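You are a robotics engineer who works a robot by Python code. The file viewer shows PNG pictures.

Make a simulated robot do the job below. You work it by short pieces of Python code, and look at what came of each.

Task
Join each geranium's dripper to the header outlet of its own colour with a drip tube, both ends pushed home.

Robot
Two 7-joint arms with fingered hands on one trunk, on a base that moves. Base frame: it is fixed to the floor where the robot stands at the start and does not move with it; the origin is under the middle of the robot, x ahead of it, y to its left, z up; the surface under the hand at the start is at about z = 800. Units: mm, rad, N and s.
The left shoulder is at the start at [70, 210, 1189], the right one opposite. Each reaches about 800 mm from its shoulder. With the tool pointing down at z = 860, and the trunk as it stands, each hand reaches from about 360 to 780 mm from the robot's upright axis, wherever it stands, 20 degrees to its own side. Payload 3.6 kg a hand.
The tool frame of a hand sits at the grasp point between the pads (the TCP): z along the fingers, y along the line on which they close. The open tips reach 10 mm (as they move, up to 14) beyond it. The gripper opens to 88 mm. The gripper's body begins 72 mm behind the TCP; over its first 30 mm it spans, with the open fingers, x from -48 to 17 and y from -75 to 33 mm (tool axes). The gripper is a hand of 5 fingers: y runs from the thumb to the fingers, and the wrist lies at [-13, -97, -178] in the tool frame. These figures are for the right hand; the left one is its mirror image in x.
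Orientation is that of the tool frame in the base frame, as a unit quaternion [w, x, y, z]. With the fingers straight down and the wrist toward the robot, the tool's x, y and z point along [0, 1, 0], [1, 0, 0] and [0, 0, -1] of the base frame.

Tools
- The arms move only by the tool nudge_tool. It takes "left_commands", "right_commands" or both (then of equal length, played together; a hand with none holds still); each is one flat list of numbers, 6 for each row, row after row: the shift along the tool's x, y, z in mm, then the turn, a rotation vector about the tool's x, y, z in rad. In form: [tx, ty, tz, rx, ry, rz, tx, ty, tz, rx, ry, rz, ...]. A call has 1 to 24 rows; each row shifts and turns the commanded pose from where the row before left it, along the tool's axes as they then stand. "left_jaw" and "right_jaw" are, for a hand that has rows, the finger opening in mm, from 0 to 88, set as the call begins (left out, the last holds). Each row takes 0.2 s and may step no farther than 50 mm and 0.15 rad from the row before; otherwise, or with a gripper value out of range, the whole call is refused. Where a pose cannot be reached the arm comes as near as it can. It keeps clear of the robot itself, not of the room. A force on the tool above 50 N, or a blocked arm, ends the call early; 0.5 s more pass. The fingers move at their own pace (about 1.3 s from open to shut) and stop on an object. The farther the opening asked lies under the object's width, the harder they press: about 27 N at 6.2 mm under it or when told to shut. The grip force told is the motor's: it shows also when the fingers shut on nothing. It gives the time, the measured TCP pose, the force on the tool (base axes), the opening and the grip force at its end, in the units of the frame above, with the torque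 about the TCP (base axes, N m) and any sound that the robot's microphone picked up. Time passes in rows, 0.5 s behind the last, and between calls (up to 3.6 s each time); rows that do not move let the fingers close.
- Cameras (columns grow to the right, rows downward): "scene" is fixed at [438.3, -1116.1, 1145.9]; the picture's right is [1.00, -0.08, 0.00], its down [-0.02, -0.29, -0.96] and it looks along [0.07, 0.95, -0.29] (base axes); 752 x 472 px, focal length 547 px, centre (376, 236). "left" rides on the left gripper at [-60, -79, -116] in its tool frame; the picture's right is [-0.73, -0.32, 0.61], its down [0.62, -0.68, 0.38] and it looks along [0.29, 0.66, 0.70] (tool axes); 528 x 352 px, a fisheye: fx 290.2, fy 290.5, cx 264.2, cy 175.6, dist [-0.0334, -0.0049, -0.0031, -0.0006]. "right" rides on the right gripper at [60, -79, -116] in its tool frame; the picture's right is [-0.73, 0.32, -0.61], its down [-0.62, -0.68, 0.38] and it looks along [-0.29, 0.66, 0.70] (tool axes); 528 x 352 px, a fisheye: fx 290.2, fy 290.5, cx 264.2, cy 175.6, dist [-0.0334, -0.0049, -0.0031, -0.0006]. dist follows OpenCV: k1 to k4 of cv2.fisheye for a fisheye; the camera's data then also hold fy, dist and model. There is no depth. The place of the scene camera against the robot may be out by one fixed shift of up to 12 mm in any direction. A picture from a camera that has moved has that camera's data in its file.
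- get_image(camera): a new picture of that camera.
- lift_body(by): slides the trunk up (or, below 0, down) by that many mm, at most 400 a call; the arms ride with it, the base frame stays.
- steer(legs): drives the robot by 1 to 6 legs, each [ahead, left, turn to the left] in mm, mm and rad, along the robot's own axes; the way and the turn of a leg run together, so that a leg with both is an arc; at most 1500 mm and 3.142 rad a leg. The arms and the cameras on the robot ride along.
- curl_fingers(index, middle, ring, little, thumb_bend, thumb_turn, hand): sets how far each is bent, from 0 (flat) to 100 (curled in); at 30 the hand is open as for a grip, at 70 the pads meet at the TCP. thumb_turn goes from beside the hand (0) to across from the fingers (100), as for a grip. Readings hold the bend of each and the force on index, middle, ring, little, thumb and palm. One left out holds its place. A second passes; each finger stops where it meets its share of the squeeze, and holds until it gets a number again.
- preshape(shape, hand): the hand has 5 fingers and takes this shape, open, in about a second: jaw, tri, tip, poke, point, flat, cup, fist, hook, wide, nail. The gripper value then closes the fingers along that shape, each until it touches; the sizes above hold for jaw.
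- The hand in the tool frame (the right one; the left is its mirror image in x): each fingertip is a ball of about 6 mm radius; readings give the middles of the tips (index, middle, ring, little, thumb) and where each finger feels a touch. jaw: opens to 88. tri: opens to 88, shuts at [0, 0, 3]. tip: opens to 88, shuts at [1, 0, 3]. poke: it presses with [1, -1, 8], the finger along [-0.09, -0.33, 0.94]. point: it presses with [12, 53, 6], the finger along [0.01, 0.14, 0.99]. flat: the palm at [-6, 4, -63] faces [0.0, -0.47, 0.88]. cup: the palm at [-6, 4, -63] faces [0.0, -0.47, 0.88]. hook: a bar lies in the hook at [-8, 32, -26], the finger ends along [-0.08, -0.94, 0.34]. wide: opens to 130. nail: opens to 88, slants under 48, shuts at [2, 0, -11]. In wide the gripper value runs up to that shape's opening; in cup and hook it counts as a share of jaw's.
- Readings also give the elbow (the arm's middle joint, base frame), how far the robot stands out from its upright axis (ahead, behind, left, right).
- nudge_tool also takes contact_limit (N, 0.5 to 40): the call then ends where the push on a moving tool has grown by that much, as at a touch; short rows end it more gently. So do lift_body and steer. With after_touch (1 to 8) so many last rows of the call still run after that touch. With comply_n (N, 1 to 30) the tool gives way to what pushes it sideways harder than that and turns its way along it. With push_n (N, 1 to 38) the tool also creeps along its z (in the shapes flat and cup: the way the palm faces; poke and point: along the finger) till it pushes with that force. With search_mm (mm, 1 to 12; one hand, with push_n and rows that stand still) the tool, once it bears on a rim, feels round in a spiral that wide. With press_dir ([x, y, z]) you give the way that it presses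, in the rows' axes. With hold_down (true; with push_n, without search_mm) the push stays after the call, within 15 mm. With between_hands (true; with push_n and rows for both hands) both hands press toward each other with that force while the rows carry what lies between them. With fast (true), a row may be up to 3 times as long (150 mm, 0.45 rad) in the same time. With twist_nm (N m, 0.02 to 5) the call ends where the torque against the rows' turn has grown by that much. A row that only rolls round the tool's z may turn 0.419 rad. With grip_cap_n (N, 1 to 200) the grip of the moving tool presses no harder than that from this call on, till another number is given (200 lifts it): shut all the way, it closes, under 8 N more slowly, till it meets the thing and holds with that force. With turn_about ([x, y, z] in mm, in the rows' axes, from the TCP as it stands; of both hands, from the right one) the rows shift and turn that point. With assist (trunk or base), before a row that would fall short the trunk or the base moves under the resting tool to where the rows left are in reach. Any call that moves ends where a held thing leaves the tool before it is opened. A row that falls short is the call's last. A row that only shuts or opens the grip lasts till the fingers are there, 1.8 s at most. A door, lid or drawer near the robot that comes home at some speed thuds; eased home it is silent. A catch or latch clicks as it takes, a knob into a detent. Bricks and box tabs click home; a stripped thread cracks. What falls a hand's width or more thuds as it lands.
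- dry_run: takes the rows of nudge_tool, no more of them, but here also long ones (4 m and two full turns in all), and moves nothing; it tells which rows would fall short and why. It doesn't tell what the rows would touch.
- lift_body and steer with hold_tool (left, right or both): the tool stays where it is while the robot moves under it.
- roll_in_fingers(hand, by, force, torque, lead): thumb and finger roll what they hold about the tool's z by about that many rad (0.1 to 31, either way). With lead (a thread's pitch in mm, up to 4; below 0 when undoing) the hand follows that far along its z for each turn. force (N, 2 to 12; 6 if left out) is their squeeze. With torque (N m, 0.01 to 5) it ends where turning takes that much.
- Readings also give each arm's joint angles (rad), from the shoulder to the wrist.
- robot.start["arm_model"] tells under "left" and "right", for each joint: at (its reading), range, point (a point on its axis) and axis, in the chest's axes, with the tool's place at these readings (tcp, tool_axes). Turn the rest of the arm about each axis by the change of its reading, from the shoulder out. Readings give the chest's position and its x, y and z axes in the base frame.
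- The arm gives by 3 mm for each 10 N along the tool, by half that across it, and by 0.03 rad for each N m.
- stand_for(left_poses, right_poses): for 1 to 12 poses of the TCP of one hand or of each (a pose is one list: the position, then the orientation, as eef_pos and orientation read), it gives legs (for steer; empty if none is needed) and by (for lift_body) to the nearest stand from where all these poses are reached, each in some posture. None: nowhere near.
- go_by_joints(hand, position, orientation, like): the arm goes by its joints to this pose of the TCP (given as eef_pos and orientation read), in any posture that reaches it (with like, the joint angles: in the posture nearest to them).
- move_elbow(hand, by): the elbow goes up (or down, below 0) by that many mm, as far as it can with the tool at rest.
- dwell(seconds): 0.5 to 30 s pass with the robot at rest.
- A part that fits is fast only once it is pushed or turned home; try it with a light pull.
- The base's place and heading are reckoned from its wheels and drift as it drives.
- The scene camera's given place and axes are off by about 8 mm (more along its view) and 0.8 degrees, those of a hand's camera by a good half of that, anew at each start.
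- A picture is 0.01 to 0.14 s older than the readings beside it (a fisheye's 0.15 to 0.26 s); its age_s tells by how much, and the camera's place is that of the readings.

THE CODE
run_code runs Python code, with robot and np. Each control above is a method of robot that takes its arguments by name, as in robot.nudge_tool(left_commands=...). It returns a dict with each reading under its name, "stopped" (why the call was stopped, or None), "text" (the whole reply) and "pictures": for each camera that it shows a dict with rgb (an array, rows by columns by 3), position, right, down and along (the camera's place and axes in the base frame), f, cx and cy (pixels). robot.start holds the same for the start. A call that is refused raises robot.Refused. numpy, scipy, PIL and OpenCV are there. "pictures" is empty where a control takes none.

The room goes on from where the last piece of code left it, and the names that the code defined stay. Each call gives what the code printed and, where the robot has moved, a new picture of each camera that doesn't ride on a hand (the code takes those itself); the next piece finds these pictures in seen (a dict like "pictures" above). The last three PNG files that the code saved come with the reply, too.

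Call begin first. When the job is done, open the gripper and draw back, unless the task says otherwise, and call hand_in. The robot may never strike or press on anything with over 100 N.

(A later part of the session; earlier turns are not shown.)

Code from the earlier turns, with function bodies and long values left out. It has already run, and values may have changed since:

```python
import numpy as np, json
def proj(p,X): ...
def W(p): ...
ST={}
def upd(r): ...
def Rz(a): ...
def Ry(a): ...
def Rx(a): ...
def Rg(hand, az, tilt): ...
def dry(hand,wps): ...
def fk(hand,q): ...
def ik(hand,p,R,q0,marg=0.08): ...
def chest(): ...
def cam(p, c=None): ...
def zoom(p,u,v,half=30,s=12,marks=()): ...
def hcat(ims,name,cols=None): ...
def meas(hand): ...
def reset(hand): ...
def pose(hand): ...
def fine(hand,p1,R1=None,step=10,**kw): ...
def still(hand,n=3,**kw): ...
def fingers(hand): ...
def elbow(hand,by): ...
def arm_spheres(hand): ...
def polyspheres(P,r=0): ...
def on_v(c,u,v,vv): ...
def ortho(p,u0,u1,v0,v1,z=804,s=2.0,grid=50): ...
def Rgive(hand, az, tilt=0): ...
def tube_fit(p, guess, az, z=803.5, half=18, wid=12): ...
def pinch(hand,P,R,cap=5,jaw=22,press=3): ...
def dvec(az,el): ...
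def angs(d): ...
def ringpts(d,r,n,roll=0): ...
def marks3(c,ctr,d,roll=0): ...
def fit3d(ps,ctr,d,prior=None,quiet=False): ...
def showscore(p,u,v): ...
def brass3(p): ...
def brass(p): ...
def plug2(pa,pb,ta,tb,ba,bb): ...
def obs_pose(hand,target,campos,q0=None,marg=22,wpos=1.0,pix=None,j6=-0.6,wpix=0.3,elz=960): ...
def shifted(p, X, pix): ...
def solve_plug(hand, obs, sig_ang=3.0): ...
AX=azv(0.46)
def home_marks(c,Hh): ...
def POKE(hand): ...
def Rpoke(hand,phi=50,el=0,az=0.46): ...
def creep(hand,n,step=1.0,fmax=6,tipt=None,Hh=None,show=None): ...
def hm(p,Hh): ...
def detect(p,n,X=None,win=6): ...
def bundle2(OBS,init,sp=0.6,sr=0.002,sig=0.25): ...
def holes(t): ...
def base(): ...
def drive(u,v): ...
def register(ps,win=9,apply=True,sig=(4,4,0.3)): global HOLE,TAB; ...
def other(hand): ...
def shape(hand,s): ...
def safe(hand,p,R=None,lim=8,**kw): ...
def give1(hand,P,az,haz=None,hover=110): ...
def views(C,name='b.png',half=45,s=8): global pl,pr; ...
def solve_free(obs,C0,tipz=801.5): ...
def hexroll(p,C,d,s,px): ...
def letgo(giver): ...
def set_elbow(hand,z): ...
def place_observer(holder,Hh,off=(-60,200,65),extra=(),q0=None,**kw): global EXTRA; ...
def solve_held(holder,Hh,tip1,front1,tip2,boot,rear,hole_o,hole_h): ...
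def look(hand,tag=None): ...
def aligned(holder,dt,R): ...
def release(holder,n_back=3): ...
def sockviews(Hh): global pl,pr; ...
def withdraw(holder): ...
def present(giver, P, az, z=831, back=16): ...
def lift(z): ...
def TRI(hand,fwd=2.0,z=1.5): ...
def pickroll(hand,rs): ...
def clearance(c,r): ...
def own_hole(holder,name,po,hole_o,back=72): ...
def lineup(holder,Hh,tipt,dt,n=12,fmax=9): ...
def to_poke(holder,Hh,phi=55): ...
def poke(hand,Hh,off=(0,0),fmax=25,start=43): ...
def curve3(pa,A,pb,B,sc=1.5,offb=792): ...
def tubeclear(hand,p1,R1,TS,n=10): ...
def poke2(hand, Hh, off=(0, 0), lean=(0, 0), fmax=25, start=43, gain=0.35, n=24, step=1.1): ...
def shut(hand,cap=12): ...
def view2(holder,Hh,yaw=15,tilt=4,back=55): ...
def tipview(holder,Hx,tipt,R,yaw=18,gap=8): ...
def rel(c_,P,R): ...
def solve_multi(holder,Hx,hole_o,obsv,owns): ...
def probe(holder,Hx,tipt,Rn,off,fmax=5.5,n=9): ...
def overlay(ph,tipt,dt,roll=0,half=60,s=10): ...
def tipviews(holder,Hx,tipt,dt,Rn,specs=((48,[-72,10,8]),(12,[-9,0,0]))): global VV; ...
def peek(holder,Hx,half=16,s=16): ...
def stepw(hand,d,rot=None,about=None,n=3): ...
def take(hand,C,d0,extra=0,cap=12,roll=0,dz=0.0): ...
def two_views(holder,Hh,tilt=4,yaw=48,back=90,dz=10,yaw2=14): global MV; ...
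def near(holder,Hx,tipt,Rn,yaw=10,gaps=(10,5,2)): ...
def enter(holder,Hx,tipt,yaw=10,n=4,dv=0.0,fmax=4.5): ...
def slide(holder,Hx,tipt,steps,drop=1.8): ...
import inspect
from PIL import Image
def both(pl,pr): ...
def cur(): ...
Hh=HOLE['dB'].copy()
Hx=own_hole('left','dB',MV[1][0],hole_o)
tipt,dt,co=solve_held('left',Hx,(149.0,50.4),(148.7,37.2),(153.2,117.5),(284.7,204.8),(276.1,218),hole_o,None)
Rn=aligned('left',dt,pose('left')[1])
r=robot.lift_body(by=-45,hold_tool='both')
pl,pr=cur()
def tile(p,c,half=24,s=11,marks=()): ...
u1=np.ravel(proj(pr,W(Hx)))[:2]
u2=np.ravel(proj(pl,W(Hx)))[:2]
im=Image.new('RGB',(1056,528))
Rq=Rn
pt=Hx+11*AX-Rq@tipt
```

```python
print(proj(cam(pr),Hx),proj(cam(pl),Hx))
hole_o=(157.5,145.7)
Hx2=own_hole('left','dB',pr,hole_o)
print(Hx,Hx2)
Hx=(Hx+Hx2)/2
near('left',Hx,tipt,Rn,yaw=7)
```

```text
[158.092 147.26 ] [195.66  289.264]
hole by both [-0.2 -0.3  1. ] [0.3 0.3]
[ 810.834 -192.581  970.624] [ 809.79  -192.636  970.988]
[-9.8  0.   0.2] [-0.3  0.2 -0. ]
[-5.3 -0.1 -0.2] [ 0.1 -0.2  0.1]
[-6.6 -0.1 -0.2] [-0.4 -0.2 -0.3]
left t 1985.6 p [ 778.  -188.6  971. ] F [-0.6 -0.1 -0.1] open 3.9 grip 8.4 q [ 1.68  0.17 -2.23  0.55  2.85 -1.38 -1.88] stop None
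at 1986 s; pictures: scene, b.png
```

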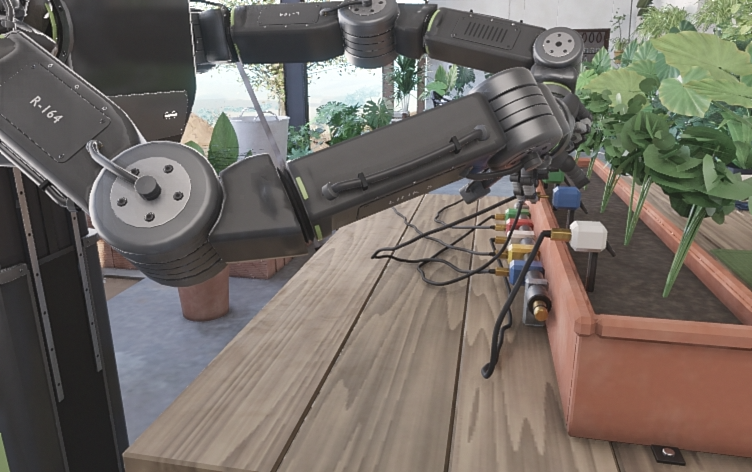

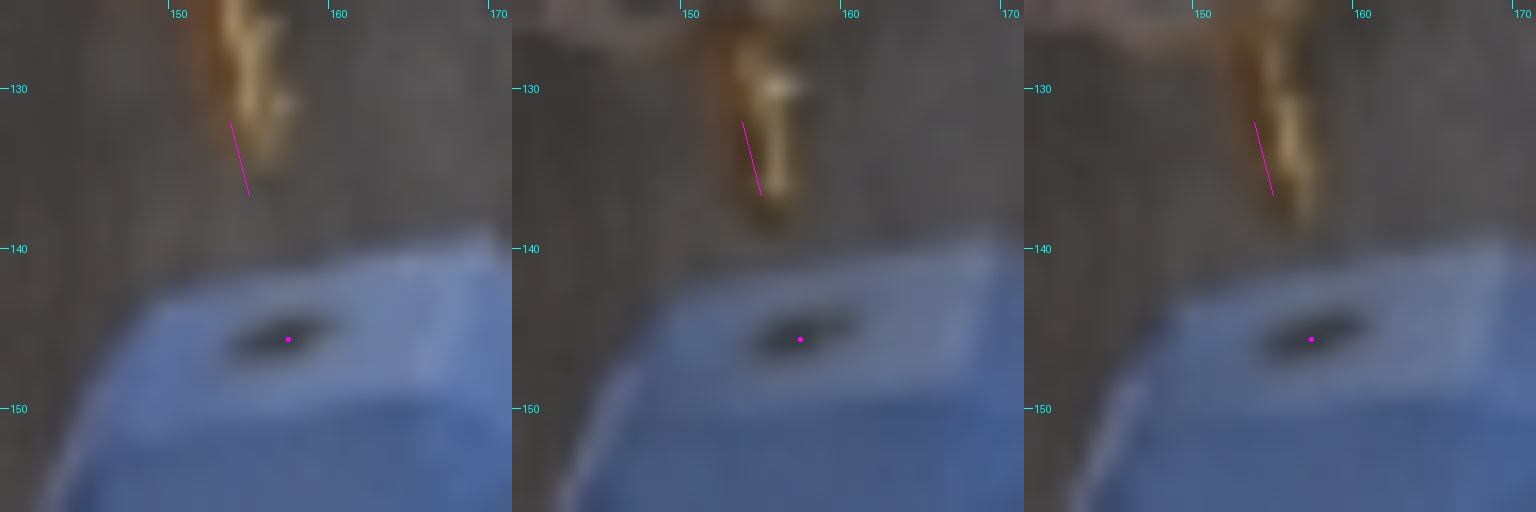

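```python
import types
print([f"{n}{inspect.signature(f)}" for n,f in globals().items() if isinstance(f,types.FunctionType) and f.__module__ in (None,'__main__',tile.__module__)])
for j in robot.start['arm_model']['left']['joints'] if 'joints' in robot.start['arm_model']['left'] else []: print(j)
print(robot.start['arm_model']['left'])
print(pose('left')[0],meas('left')[0])
```

```text
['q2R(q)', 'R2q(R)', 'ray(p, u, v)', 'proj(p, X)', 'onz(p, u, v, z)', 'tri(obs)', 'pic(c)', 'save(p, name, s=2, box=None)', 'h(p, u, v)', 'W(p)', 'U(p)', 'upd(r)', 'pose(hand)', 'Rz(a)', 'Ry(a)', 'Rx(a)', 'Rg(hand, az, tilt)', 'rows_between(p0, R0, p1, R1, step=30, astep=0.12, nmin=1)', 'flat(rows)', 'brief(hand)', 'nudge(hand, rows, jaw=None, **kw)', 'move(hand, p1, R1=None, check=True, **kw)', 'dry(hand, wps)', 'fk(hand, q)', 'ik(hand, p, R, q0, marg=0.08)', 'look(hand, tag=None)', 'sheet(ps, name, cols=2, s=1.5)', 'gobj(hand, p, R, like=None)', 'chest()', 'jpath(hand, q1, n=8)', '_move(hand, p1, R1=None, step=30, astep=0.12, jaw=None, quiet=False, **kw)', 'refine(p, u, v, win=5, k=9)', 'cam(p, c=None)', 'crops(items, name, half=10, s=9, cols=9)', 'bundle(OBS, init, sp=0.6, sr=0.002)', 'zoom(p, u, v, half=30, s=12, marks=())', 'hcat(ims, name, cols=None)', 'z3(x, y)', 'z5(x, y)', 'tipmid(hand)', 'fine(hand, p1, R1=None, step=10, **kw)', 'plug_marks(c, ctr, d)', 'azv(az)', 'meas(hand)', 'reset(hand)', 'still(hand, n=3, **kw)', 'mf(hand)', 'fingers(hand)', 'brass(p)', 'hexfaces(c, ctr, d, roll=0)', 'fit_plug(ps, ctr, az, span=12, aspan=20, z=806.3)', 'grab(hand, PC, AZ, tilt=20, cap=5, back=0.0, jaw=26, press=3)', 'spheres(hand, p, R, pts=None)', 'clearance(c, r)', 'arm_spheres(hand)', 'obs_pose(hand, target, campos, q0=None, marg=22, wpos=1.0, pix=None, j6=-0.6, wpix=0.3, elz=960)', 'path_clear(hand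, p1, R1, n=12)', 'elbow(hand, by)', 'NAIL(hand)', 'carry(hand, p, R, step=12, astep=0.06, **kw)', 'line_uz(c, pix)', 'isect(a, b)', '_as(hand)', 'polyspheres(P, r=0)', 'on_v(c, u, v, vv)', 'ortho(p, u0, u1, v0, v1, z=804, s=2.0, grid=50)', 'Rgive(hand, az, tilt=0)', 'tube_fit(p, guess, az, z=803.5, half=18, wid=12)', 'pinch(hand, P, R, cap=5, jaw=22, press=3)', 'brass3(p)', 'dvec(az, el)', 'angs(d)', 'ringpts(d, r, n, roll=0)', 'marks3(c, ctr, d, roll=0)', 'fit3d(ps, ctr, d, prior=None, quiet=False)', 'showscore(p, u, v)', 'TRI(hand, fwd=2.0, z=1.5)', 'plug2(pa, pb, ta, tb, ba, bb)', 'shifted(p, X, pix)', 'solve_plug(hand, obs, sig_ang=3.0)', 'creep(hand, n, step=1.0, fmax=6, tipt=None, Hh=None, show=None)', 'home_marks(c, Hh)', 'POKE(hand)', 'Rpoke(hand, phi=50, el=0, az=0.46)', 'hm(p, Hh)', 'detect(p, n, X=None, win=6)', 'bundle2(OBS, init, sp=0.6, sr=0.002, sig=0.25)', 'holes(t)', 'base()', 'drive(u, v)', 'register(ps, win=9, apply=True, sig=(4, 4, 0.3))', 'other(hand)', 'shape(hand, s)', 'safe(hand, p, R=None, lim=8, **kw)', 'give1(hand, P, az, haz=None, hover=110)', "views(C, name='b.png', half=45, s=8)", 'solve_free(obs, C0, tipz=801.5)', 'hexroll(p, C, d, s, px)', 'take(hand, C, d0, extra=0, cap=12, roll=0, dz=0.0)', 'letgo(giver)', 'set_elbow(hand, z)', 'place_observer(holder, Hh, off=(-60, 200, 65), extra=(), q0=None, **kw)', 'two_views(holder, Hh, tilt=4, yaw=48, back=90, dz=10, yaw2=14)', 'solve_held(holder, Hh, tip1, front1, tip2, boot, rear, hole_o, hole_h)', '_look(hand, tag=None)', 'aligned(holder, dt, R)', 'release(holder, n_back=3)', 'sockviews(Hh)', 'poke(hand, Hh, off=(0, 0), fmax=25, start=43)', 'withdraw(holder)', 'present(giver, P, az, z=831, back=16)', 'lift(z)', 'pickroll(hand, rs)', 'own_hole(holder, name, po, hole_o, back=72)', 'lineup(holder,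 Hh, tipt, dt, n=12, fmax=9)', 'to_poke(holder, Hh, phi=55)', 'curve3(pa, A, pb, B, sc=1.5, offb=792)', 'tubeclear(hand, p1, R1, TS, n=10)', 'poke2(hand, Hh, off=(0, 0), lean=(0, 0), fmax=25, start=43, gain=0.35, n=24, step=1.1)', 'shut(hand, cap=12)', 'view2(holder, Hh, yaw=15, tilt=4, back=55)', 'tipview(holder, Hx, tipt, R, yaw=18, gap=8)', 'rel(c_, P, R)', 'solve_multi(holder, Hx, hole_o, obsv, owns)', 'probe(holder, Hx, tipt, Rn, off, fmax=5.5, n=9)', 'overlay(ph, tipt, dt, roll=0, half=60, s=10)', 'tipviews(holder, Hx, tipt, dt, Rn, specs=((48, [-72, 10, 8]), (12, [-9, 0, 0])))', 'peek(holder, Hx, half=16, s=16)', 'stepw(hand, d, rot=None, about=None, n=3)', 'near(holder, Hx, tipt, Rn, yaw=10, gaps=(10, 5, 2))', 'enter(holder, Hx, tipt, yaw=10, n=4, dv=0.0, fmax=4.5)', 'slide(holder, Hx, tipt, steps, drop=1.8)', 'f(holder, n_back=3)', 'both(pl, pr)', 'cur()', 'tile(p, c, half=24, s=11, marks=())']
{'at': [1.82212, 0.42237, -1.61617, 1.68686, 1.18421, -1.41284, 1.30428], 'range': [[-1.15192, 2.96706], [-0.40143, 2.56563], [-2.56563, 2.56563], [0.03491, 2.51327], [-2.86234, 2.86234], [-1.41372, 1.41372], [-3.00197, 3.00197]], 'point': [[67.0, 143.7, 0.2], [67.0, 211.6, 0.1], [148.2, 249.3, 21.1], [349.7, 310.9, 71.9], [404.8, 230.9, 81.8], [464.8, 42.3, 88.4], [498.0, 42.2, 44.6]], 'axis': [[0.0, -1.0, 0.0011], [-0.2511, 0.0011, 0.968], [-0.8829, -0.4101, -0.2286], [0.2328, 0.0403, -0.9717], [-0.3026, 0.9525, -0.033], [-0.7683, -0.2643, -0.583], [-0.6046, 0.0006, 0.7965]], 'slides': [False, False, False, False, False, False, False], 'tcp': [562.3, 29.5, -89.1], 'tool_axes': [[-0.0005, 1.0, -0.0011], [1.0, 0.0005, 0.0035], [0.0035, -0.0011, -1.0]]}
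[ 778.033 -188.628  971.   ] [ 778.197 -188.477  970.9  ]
at 1986 s; pictures: none, as the robot has not moved
```

```python
p,R=pose('left')
fine('left',p-25*AX,R)
q=ST['left_joint angles']; print(q)
out=fk('left',q); print(type(out),len(out),[np.shape(o) for o in out]); print(out[0])
print(ik('left',p,R,q))
print(chest())
```

```text
[1.768, 0.309, -2.194, 0.878, 2.775, -1.23, -1.792]
<class 'tuple'> 3 [(3,), (3, 3), (7, 3)]
[ 602.614   94.956 -203.868]
(array([ 2.485, -0.173, -0.693,  0.194,  1.761, -0.55 , -1.019]), np.float64(602.341507459105))
[ 149.55 -282.02 1180.7 ]
at 1987 s; pictures: scene
```

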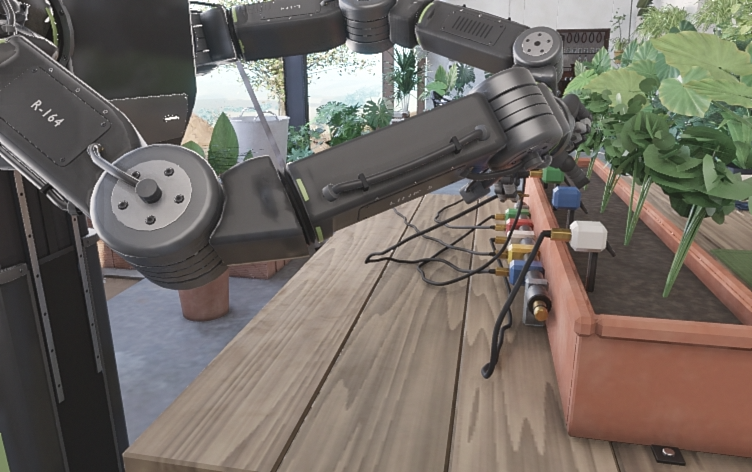

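```python
from scipy.optimize import minimize
from scipy.spatial.transform import Rotation as Rot
RG=np.array(robot.start['arm_model']['left']['range'])
def best(pc,R,q0s,hand='left'):
    res=[]
    for q0 in q0s:
        def ce(x):
            P,Rr,_=fk(hand,x[:7]); return np.r_[(P-pc)/100,Rot.from_matrix(R.T@Rr).as_rotvec()]
        cons=[{'type':'eq','fun':ce},{'type':'ineq','fun':lambda x:np.r_[x[:7]-RG[:,0]-x[7],RG[:,1]-x[:7]-x[7]]}]
        s=minimize(lambda x:-x[7],np.r_[q0,0],constraints=cons,method='SLSQP',options={'maxiter':80})
        if np.abs(ce(s.x)).max()<1e-3: res.append((s.x[7],s.x[:7]))
    return max(res,key=lambda t:t[0]) if res else (-9,None)
q0s=[np.array(q),np.array([1.1,0.4,-1.1,0.8,1.7,-1.1,-1.2])]
for roll in (0,-15,15):
  Rq=Rx(roll)@Rn; pt=Hx+11*AX-Rq@tipt
  for cz in (1120,1180,1240,1300):
    row=[]
    for cv in (-430,-355,-282,-210,-140):
        m,qq=best(pt-np.array([146,cv,cz]),Rq,q0s)
        row.append(f"{m:6.2f}")
    print(roll,cz,row)
Rq=Rn; pt=Hx+11*AX-Rq@tipt
for cz in (1180,1240): print(best(pt-np.array([146,-282,cz]),Rq,q0s))
```

```text
0 1120 [' -9.00', ' -9.00', ' -9.00', ' -9.00', ' -9.00']
0 1180 [' -9.00', ' -9.00', ' -9.00', ' -9.00', ' -9.00']
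0 1240 [' -9.00', ' -9.00', ' -9.00', ' -9.00', ' -9.00']
0 1300 [' -9.00', ' -9.00', ' -9.00', ' -9.00', ' -9.00']
-15 1120 [' -9.00', ' -9.00', ' -9.00', ' -9.00', ' -9.00']
-15 1180 [' -9.00', ' -9.00', ' -9.00', ' -9.00', ' -9.00']
-15 1240 [' -9.00', ' -9.00', ' -9.00', ' -9.00', ' -9.00']
-15 1300 [' -9.00', ' -9.00', ' -9.00', ' -9.00', ' -9.00']
15 1120 [' -9.00', ' -9.00', ' -9.00', ' -9.00', ' -9.00']
15 1180 [' -9.00', ' -9.00', ' -9.00', ' -9.00', ' -9.00']
15 1240 [' -9.00', ' -9.00', ' -9.00', ' -9.00', ' -9.00']
15 1300 [' -9.00', ' -9.00', ' -9.00', ' -9.00', ' -9.00']
(-9, None)
(-9, None)
at 1987 s; pictures: none, as the robot has not moved
```

```python
print(Ry(5)@np.array([1,0,0.]))
ch=np.array([149.5+10,-282,1180.7-6])
for roll in (0,-15,15):
  for yw,pi in ((0,0),(3,0),(0,-3),(3,-3),(7,0),(7,-3)):
    Rq=Rz(yw)@Ry(pi)@Rx(roll)@Rn; pt=Hx+8*AX-Rq@tipt
    m,qq=best(pt-ch,Rq,q0s)
    print(roll,yw,pi,round(m,2),None if qq is None else qq.round(2))
```

```text
[ 0.996  0.    -0.087]
0 0 0 0.11 [ 1.68  0.21 -2.13  0.61  2.75 -1.3  -1.73]
0 3 0 0.17 [ 1.69  0.25 -2.08  0.68  2.69 -1.24 -1.65]
0 0 -3 0.2 [ 1.69  0.27 -2.07  0.74  2.66 -1.21 -1.7 ]
0 3 -3 0.25 [ 1.69  0.3  -2.03  0.8   2.61 -1.16 -1.63]
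0 7 0 0.24 [ 1.69  0.29 -2.03  0.77  2.62 -1.17 -1.55]
0 7 -3 0.32 [ 1.69  0.34 -2.    0.87  2.54 -1.1  -1.53]
-15 0 0 0.07 [ 1.57  0.3  -1.91  0.58  2.79 -1.34 -1.84]
-15 3 0 0.16 [ 1.56  0.35 -1.83  0.69  2.7  -1.25 -1.77]
-15 0 -3 0.15 [ 1.56  0.36 -1.84  0.7   2.71 -1.26 -1.84]
-15 3 -3 0.23 [ 1.55  0.4  -1.78  0.79  2.64 -1.19 -1.77]
-15 7 0 0.26 [ 1.54  0.41 -1.75  0.81  2.61 -1.16 -1.67]
-15 7 -3 0.32 [ 1.53  0.45 -1.72  0.89  2.55 -1.1  -1.67]
15 0 0 0.08 [ 1.75  0.05 -2.4   0.54  2.78 -1.34 -1.64]
15 3 0 0.12 [ 1.76  0.07 -2.36  0.59  2.75 -1.3  -1.58]
15 0 -3 0.19 [ 1.79  0.12 -2.32  0.7   2.67 -1.22 -1.6 ]
15 3 -3 0.22 [ 1.79  0.14 -2.3   0.73  2.64 -1.19 -1.53]
15 7 0 0.16 [ 1.77  0.09 -2.33  0.64  2.7  -1.25 -1.49]
15 7 -3 0.26 [ 1.8   0.15 -2.27  0.77  2.6  -1.15 -1.44]
at 1987 s; pictures: none, as the robot has not moved
```

```python
r=robot.steer(legs=[[10,0,0]],hold_tool='both'); upd(r); print(r['stopped'], base())
upd(robot.dwell(seconds=0.5)); reset('left'); reset('right')
print(pose('left')[0],pose('right')[0],chest(),ST['left_finger forces'],ST['left_fingertips'])
safe('left',Hh+[-72,0,3],Rg('left',0,5),lim=0)
pl,pr=cur()
u1=proj(cam(pr),Hx); u2=proj(cam(pl),Hx); print(u1,u2)
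im=Image.new('RGB',(1056,528)); im.paste(tile(pr,u1,marks=[u1]),(0,0)); im.paste(tile(pl,u2,marks=[u2]),(528,0)); im.save('b.png')
```

```text
None (array([ 154.769, -282.085]), 0.0020000000000000018)
[ 754.668 -189.496  971.2  ] [ 821.496 -289.874 1032.6  ] [ 159.412 -281.587 1180.1  ] [4.8, 5.8, 0.0, 0.0, 9.7, 0.1] [[-7.7, 7.9, 3.1], [8.5, 6.7, 4.2], [21.7, -4.1, -54.7], [30.6, -4.8, -59.0], [-1.8, -9.9, 3.4]]
left t 1990.6 p [ 737.5 -193.1  973.4] F [ 0.6  0.4 -0.2] open 2.8 grip 7.7 q [ 1.82  0.54 -2.08  1.34  2.46 -0.84 -1.2 ] stop None
   err 1.0 mm 0.2 deg
[158.704 146.813] [195.712 290.409]
at 1991 s; pictures: scene, b.png
```

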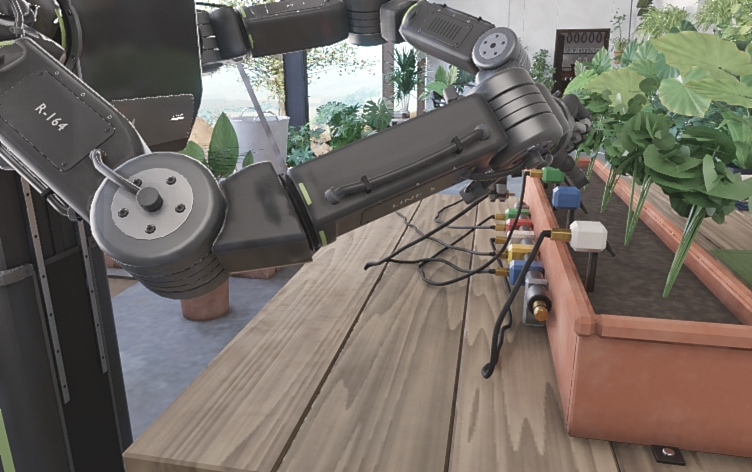

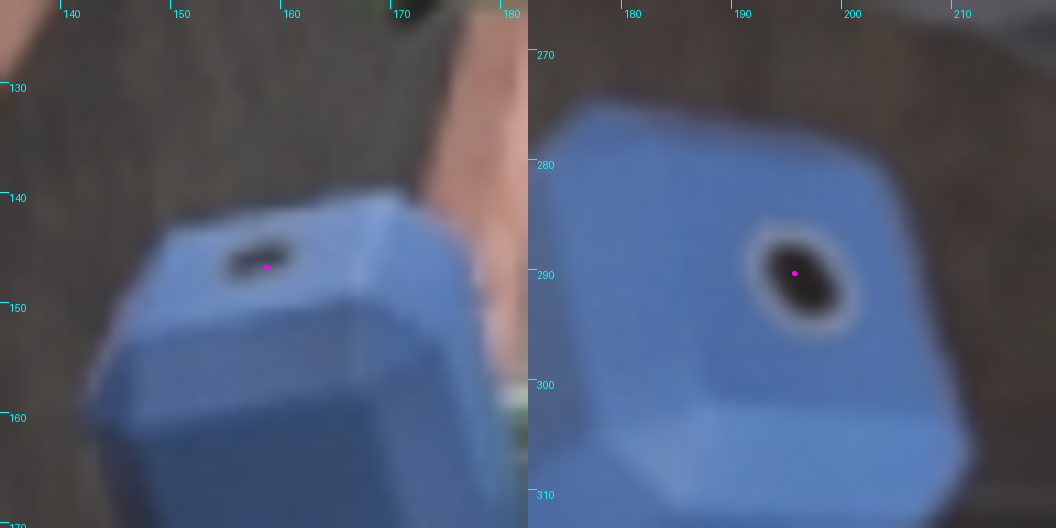

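```python
hole_o=(157.9,146.2)
Hx=own_hole('left','dB',pr,hole_o)
fingers('left')
two_views('left',Hh,back=95,tilt=5)
```

```text
hole by both [-0.4 -0.6  0.5] [0.1 0.1]
  tips [-8.3, 8.3, 3.2] [-3.3, -10.0, 3.5] ff [5.0, 6.3, 0.0, 0.0, 9.6, 0.0] open 2.9 grip 8.1
left t 1994.8 p [ 714.5 -182.4  977.8] F [ 0.4 -0.1 -0.1] open 2.4 grip 8.6 q [ 1.86  0.29 -2.32  0.99  2.84 -1.41 -2.09] stop None
   err 2.3 mm 2.2 deg
left t 1998.5 p [ 760.6 -191.4  973.2] F [ 0.7 -0.6 -0.3] open 2.4 grip 9.4 q [ 1.68  0.41 -1.95  1.    2.5  -1.14 -1.52] stop None
  tips [-6.7, 8.7, 3.2] [-3.3, -10.0, 3.5] ff [4.4, 6.2, 0.0, 0.1, 9.7, 0.1] open 2.4 grip 9.4
at 1999 s; pictures: scene, b.png, a.png
```

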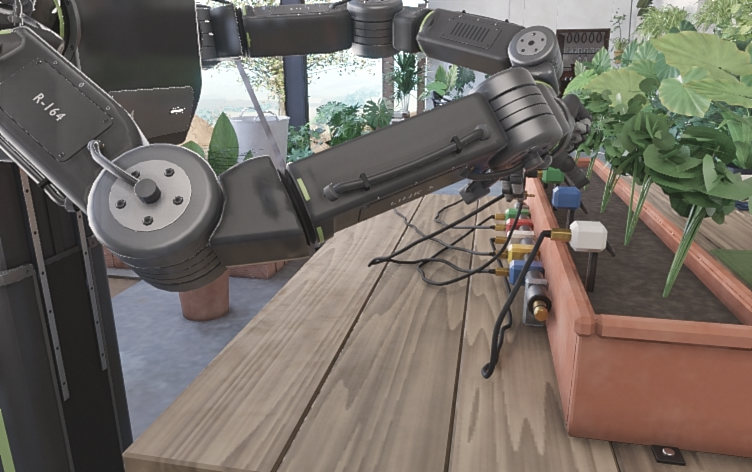

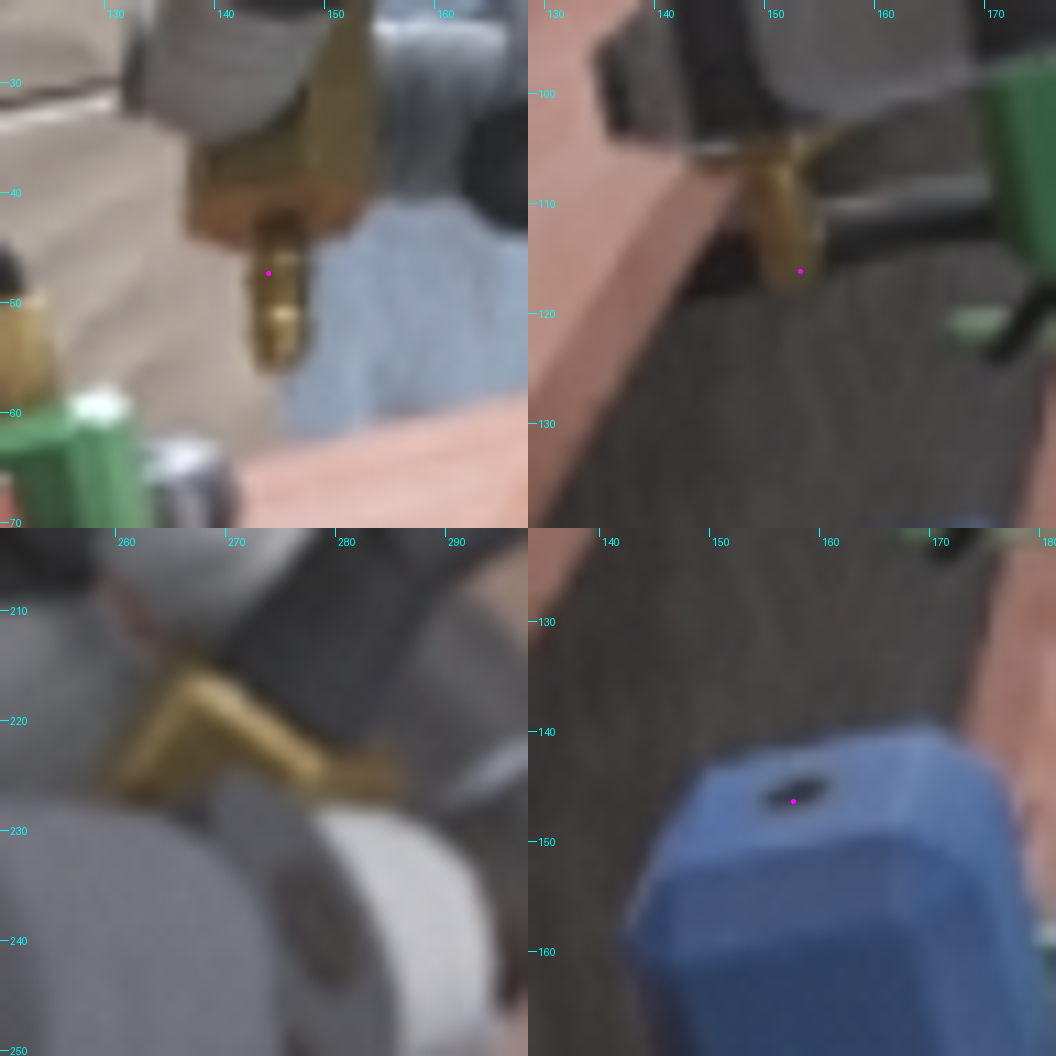

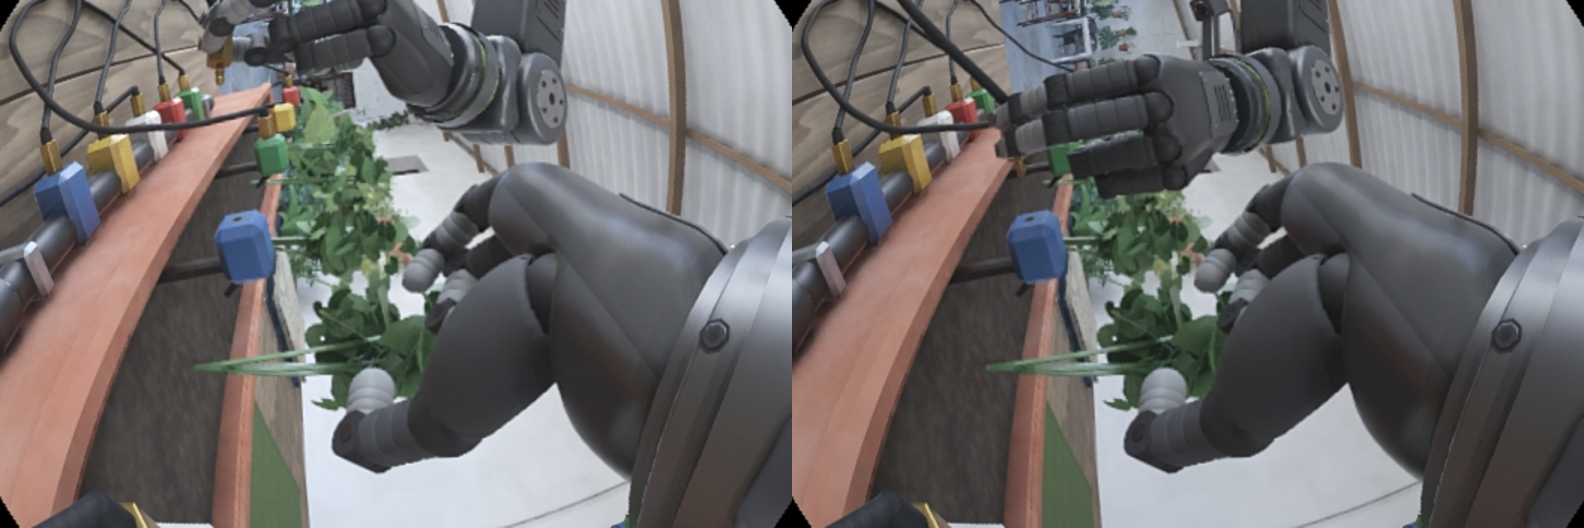

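```python
hole_o=(157.8,145.8)
tipt,dt,co=solve_held('left',Hx,(146.0,55.0),(145.9,42.3),(152.6,117.5),(285,205.6),(276.5,219.1),hole_o,None)
Rn=Ry(-2)@aligned('left',dt,pose('left')[1])
print(Hx,tipt,dt)
pt=Hx+8*AX-Rn@tipt
print(best(pt-(chest()-[0,0,6]),Rn,q0s))
near('left',Hx,tipt,Rn,yaw=7)
```

```text
in tool: C [ 3.9 -1.2  1.6] tip [24.1 -6.8  3.2] yaw/pitch [-15.5   4.8] res [-1.  -0.5  1.  -1.  -0.3  1.2 -1.   0.8 -1.4 -1. ]
observer shift [ 0.3 -0.1  0.1] own shift [0. 0. 0.] meas-est [ 0.7 -0.3  1.3]
[ 809.568 -192.969  970.463] [24.052 -6.805  3.23 ] [ 0.96  -0.267  0.08 ]
(np.float64(0.168449766325119), array([ 1.668,  0.235, -2.094,  0.669,  2.694, -1.245, -1.702]))
[-9.2 -0.2  0.1] [-0.2 -0.  -0.4]
[-4.6 -0.2 -0.2] [ 0.  -0.1 -0.1]
[-1.9  0.2  0.5] [ 0.2 -0.1  0. ]
left t 2004.4 p [ 782.6 -190.   971.3] F [-0.3  0.3  0.4] open 2.4 grip 9.0 q [ 1.61  0.26 -1.89  0.67  2.49 -1.35 -1.74] stop None
at 2004 s; pictures: scene, b.png
```

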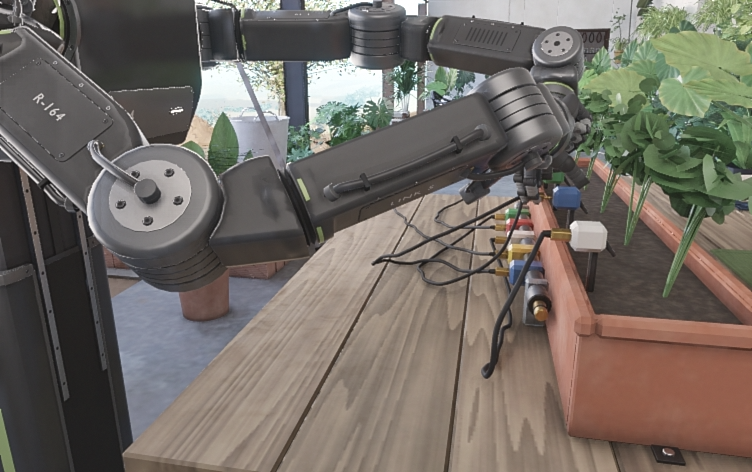

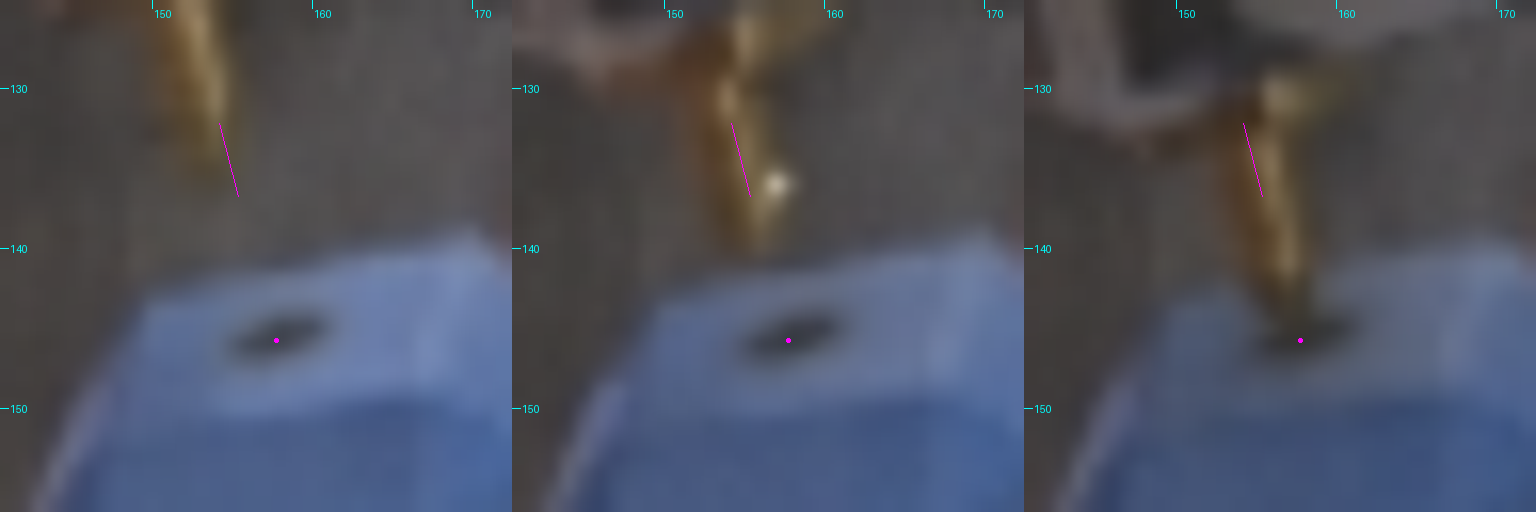

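```python
stepw('left',-2*AX)
print(ST['left_elbow'])
elbow('left',35)
still('left')
p,R=pose('left'); pm,Rm=meas('left'); print(p+R@tipt-Hx, pm+Rm@tipt-Hx, ST['left_joint angles'])
hcat([peek('left',Hx)],'b.png')
```

```text
[502.1, -159.4, 1192.2]
elbow [ 529.  -21. 1215.] [ 1.7   0.23 -2.2   0.7   2.79 -1.29 -1.83] None
[-2.487 -0.394  1.952] [-2.543 -0.202  1.702] [1.703, 0.232, -2.199, 0.7, 2.794, -1.286, -1.831]
at 2007 s; pictures: scene, b.png
```

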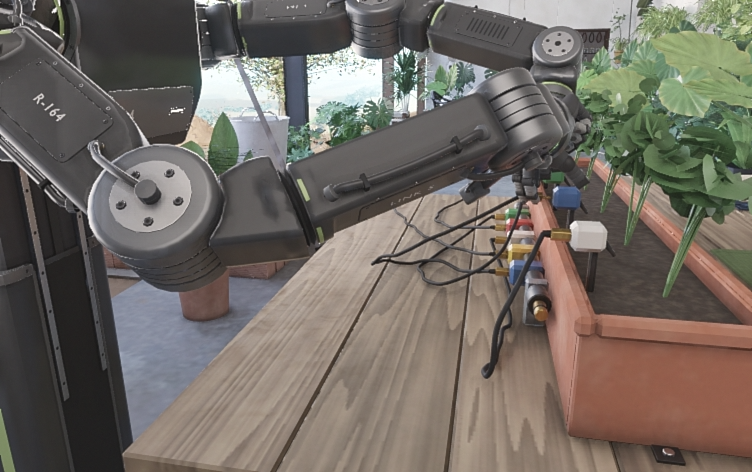

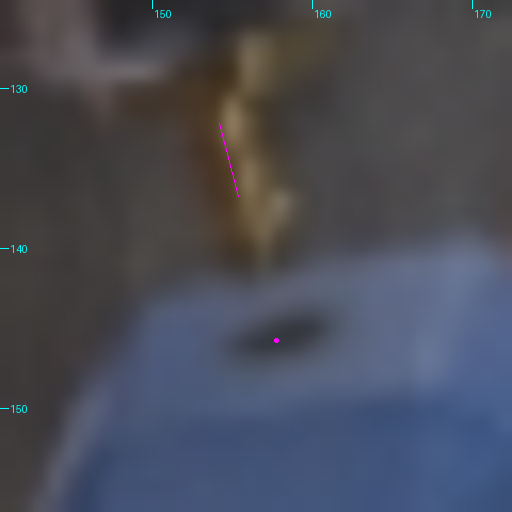

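```python
q=np.array(ST['left_joint angles']); P,Rr,J=fk('left',q)
print(chest(),ST['chest axes'],ST['robot x, y, heading'])
print(P+chest(), meas('left')[0], np.degrees(Rot.from_matrix(Rr@meas('left')[1].T).as_rotvec()))
print(meas('left')[1]); print(Rn)
print(best(meas('left')[0]-(chest()-[0,0,6]),meas('left')[1],q0s))
for dep,yw in ((4,0),(8,0),(11,0),(8,3),(11,3)):
    Rq=Rz(yw)@Rn; pt=Hx+dep*AX-Rq@tipt
    print(dep,yw,dry('left',[(pt,Rq)]).split('\n')[0][:200])
```

```text
[ 159.976 -282.466 1191.6  ] [[0.9607, -0.2774, -0.0038], [0.2774, 0.9608, 0.0001], [0.0037, -0.0011, 1.0]] [71.1, -313.8, -0.277]
[ 779.722 -188.929  975.591] [ 781.976 -190.411  972.6  ] [-0.164 -0.431  0.003]
[[ 0.921 -0.374  0.108]
 [-0.373 -0.927 -0.03 ]
 [ 0.112 -0.013 -0.994]]
[[ 0.959 -0.259  0.115]
 [-0.259 -0.966 -0.021]
 [ 0.116 -0.01  -0.993]]
(np.float64(0.09217939363183895), array([ 1.688,  0.214, -2.17 ,  0.651,  2.77 , -1.322, -1.821]))
4 0 every row is in reach
8 0 every row is in reach
11 0 every row is in reach
8 3 every row is in reach
11 3 every row is in reach
at 2007 s; pictures: scene
```

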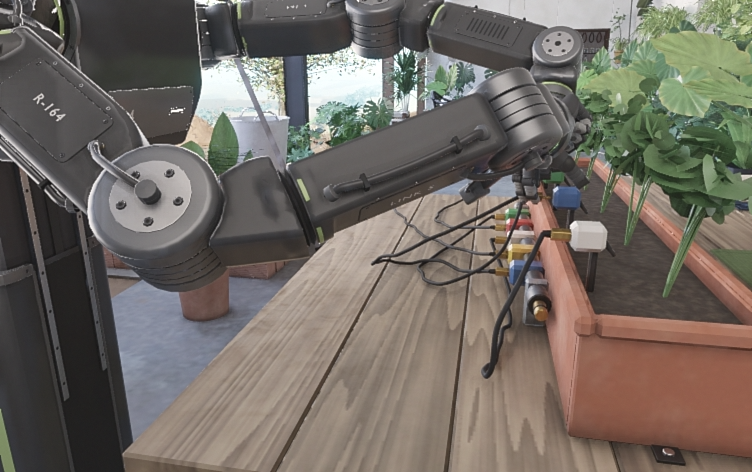

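```python
stepw('left',1.5*AX)
enter('left',Hx,tipt,yaw=7)
hcat([peek('left',Hx)],'b.png')
```

```text
[-0.7 -0.4  1.2] [-0.3  0.  -0.1]
[ 0.7 -0.5  0.8] [-0.2 -0.3 -0. ]
[ 2.  -0.5  0.7] [-0.8 -0.9  0.7]
[ 3.1 -0.5  0.8] [-0.8 -1.   0.1]
at 2012 s; pictures: scene, b.png
```

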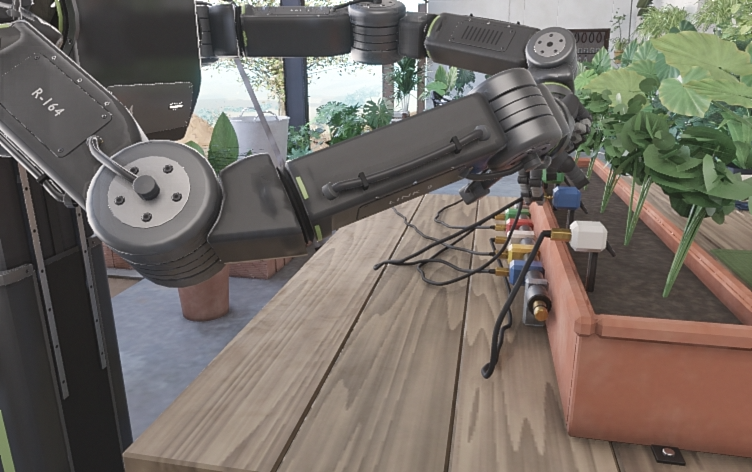

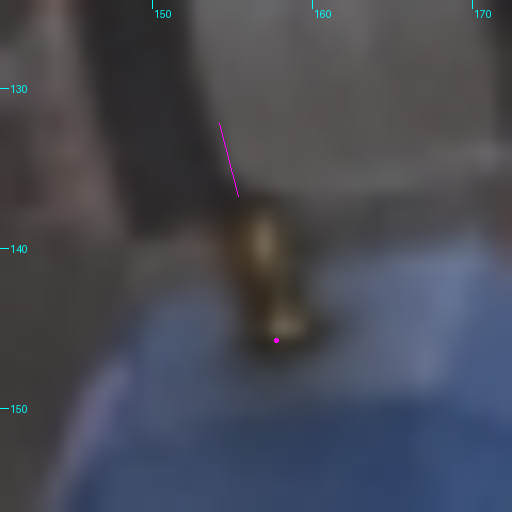

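```python
stepw('left',[0,-0.4,0])
creep('left',4,1.2,4.5,tipt,Hx,show=[0,1,4])
hcat([peek('left',Hx)],'b.png')
```

```text
meas [ 3.  -0.4  0.9] F [-2.9 -0.7 -0.3] ff [ 6.3  8.1 13.2] tips [-8.3, 7.9, 3.5] [7.5, 7.8, 4.1] [-2.8, -8.8, 2.6] 
meas [ 5.8 -0.6 -0.3] F [-4.5 -0.5 -0.8] ff [ 6.5  7.7 13. ] tips [-8.3, 7.9, 3.5] [7.5, 7.8, 4.1] [-2.8, -8.8, 2.6]
at 2015 s; pictures: scene, b.png
```

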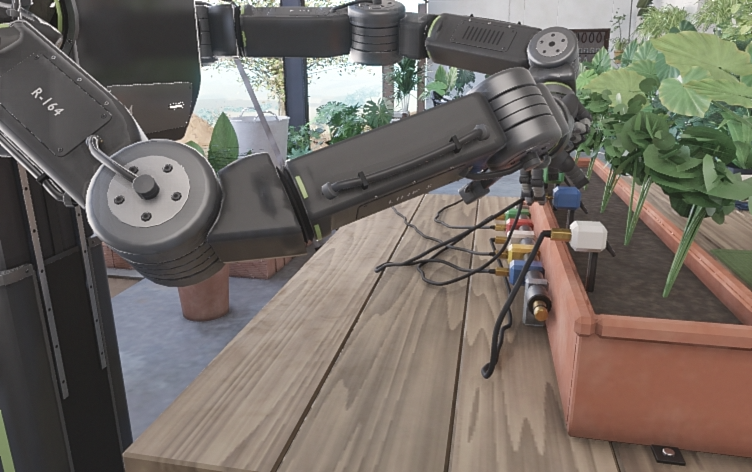

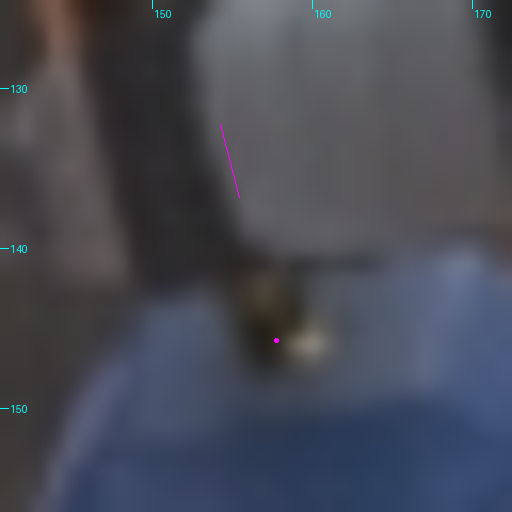

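```python
creep('left',6,1.2,10.5,tipt,Hx,show=[0,1,4])
sockviews(Hx)
```

```text
meas [ 4.6 -0.5  0.4] F [-5.4 -0.3 -0.7] ff [ 6.8  7.6 13. ] tips [-7.9, 8.7, 3.9] [7.5, 7.8, 4.1] [-2.8, -8.8, 2.6] 
meas [ 4.8 -0.1  0.4] F [-6. -1. -1.] ff [ 6.9  7.7 12.7] tips [-7.9, 8.7, 3.9] [7.5, 7.8, 4.1] [-2.4, -8.8, 2.2] 
meas [5.4 0.1 0.2] F [-6.1 -1.3 -0.5] ff [ 7.2  8.  12.2] tips [-7.9, 8.7, 3.9] [7.5, 7.8, 4.1] [-2.4, -8.8, 2.2] 
meas [ 7.7 -0.4  0.6] F [-8.1 -0.5 -0.9] ff [ 7.5  7.1 12.8] tips [-7.9, 8.7, 3.9] [7.5, 7.8, 4.1] [-4.0, -8.6, 2.0] 
meas [ 7.2 -1.7 -0.1] F [-9.4  0.4 -1.5] ff [ 8.2  6.5 12.4] tips [-7.9, 8.7, 3.9] [7.5, 7.8, 4.1] [-4.0, -8.6, 2.0] 
meas [8.7 0.4 1.2] F [-11.6   0.2  -1.4] ff [ 9.   6.8 12.3] tips [-9.3, 8.8, 4.0] [7.5, 7.8, 4.1] [-4.0, -8.6, 2.0]
at 2021 s; pictures: scene, a.png, b.png
```

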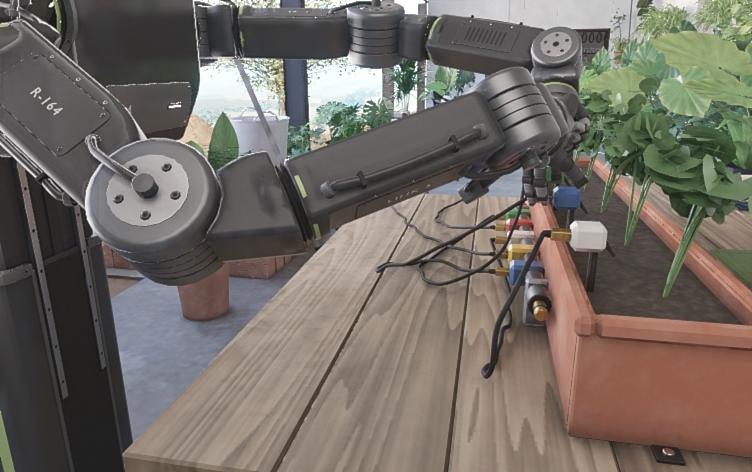

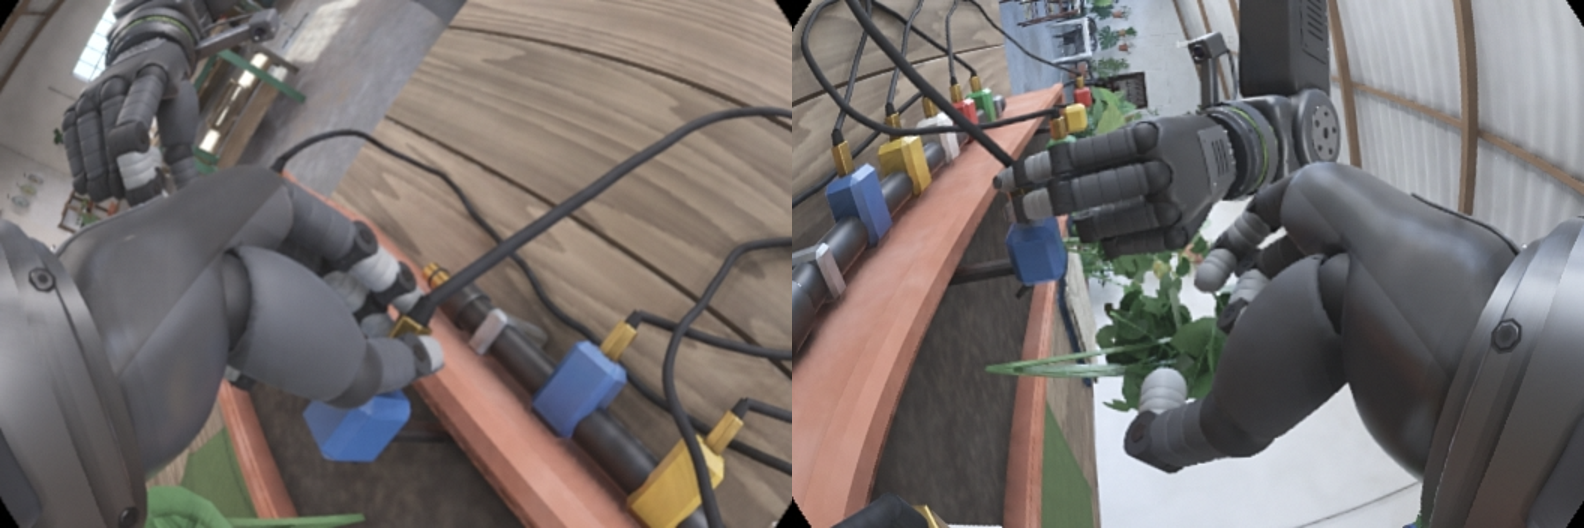

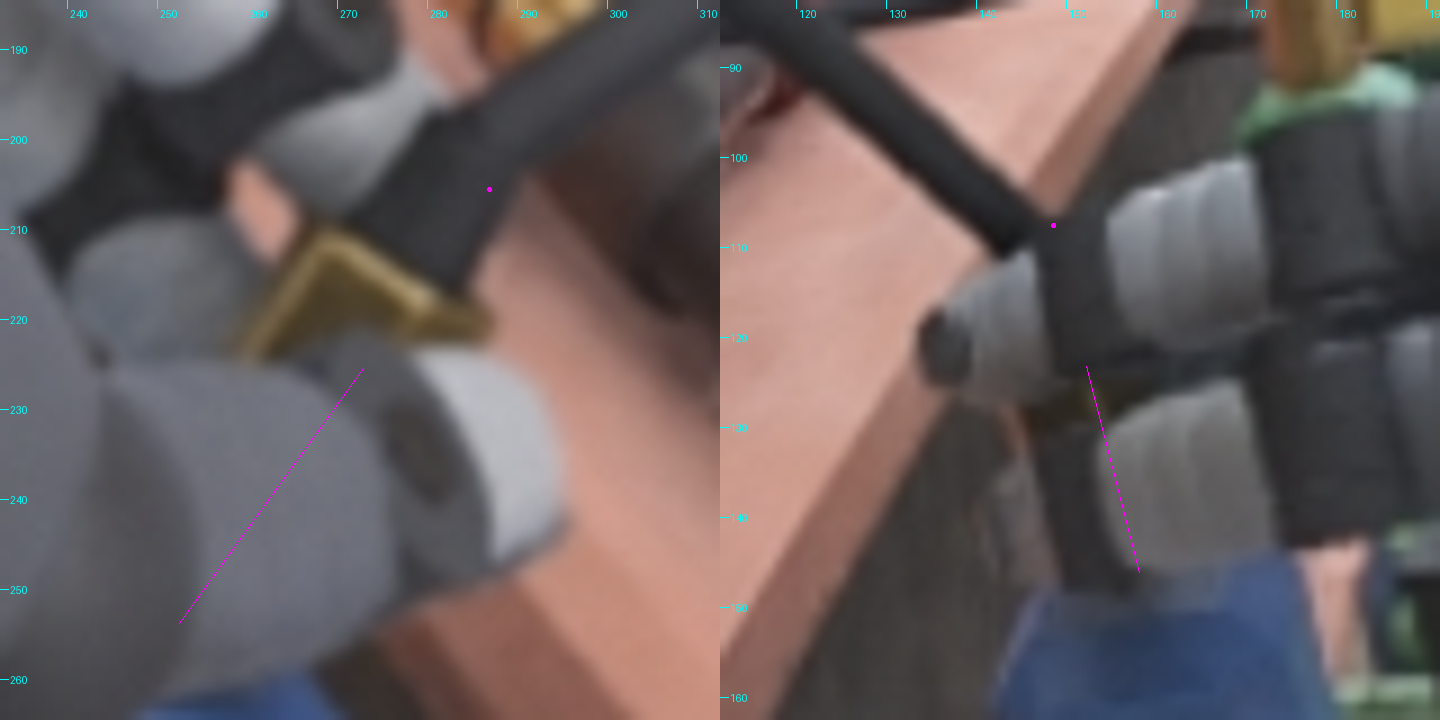

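```python
creep('left',1,1.0,14,tipt,Hx,show=[0,1,4])
release('left')
sockviews(Hx)
```

```text
meas [ 8.3 -1.7  0.1] F [-14.    0.7  -1.2] ff [10.4  7.  12.4] tips [-9.4, 10.1, 4.7] [7.5, 7.8, 4.1] [-5.0, -8.0, 2.5] 
eased to [-2.92 -0.35 -0.66]
at 2027 s; pictures: scene, a.png, b.png
```

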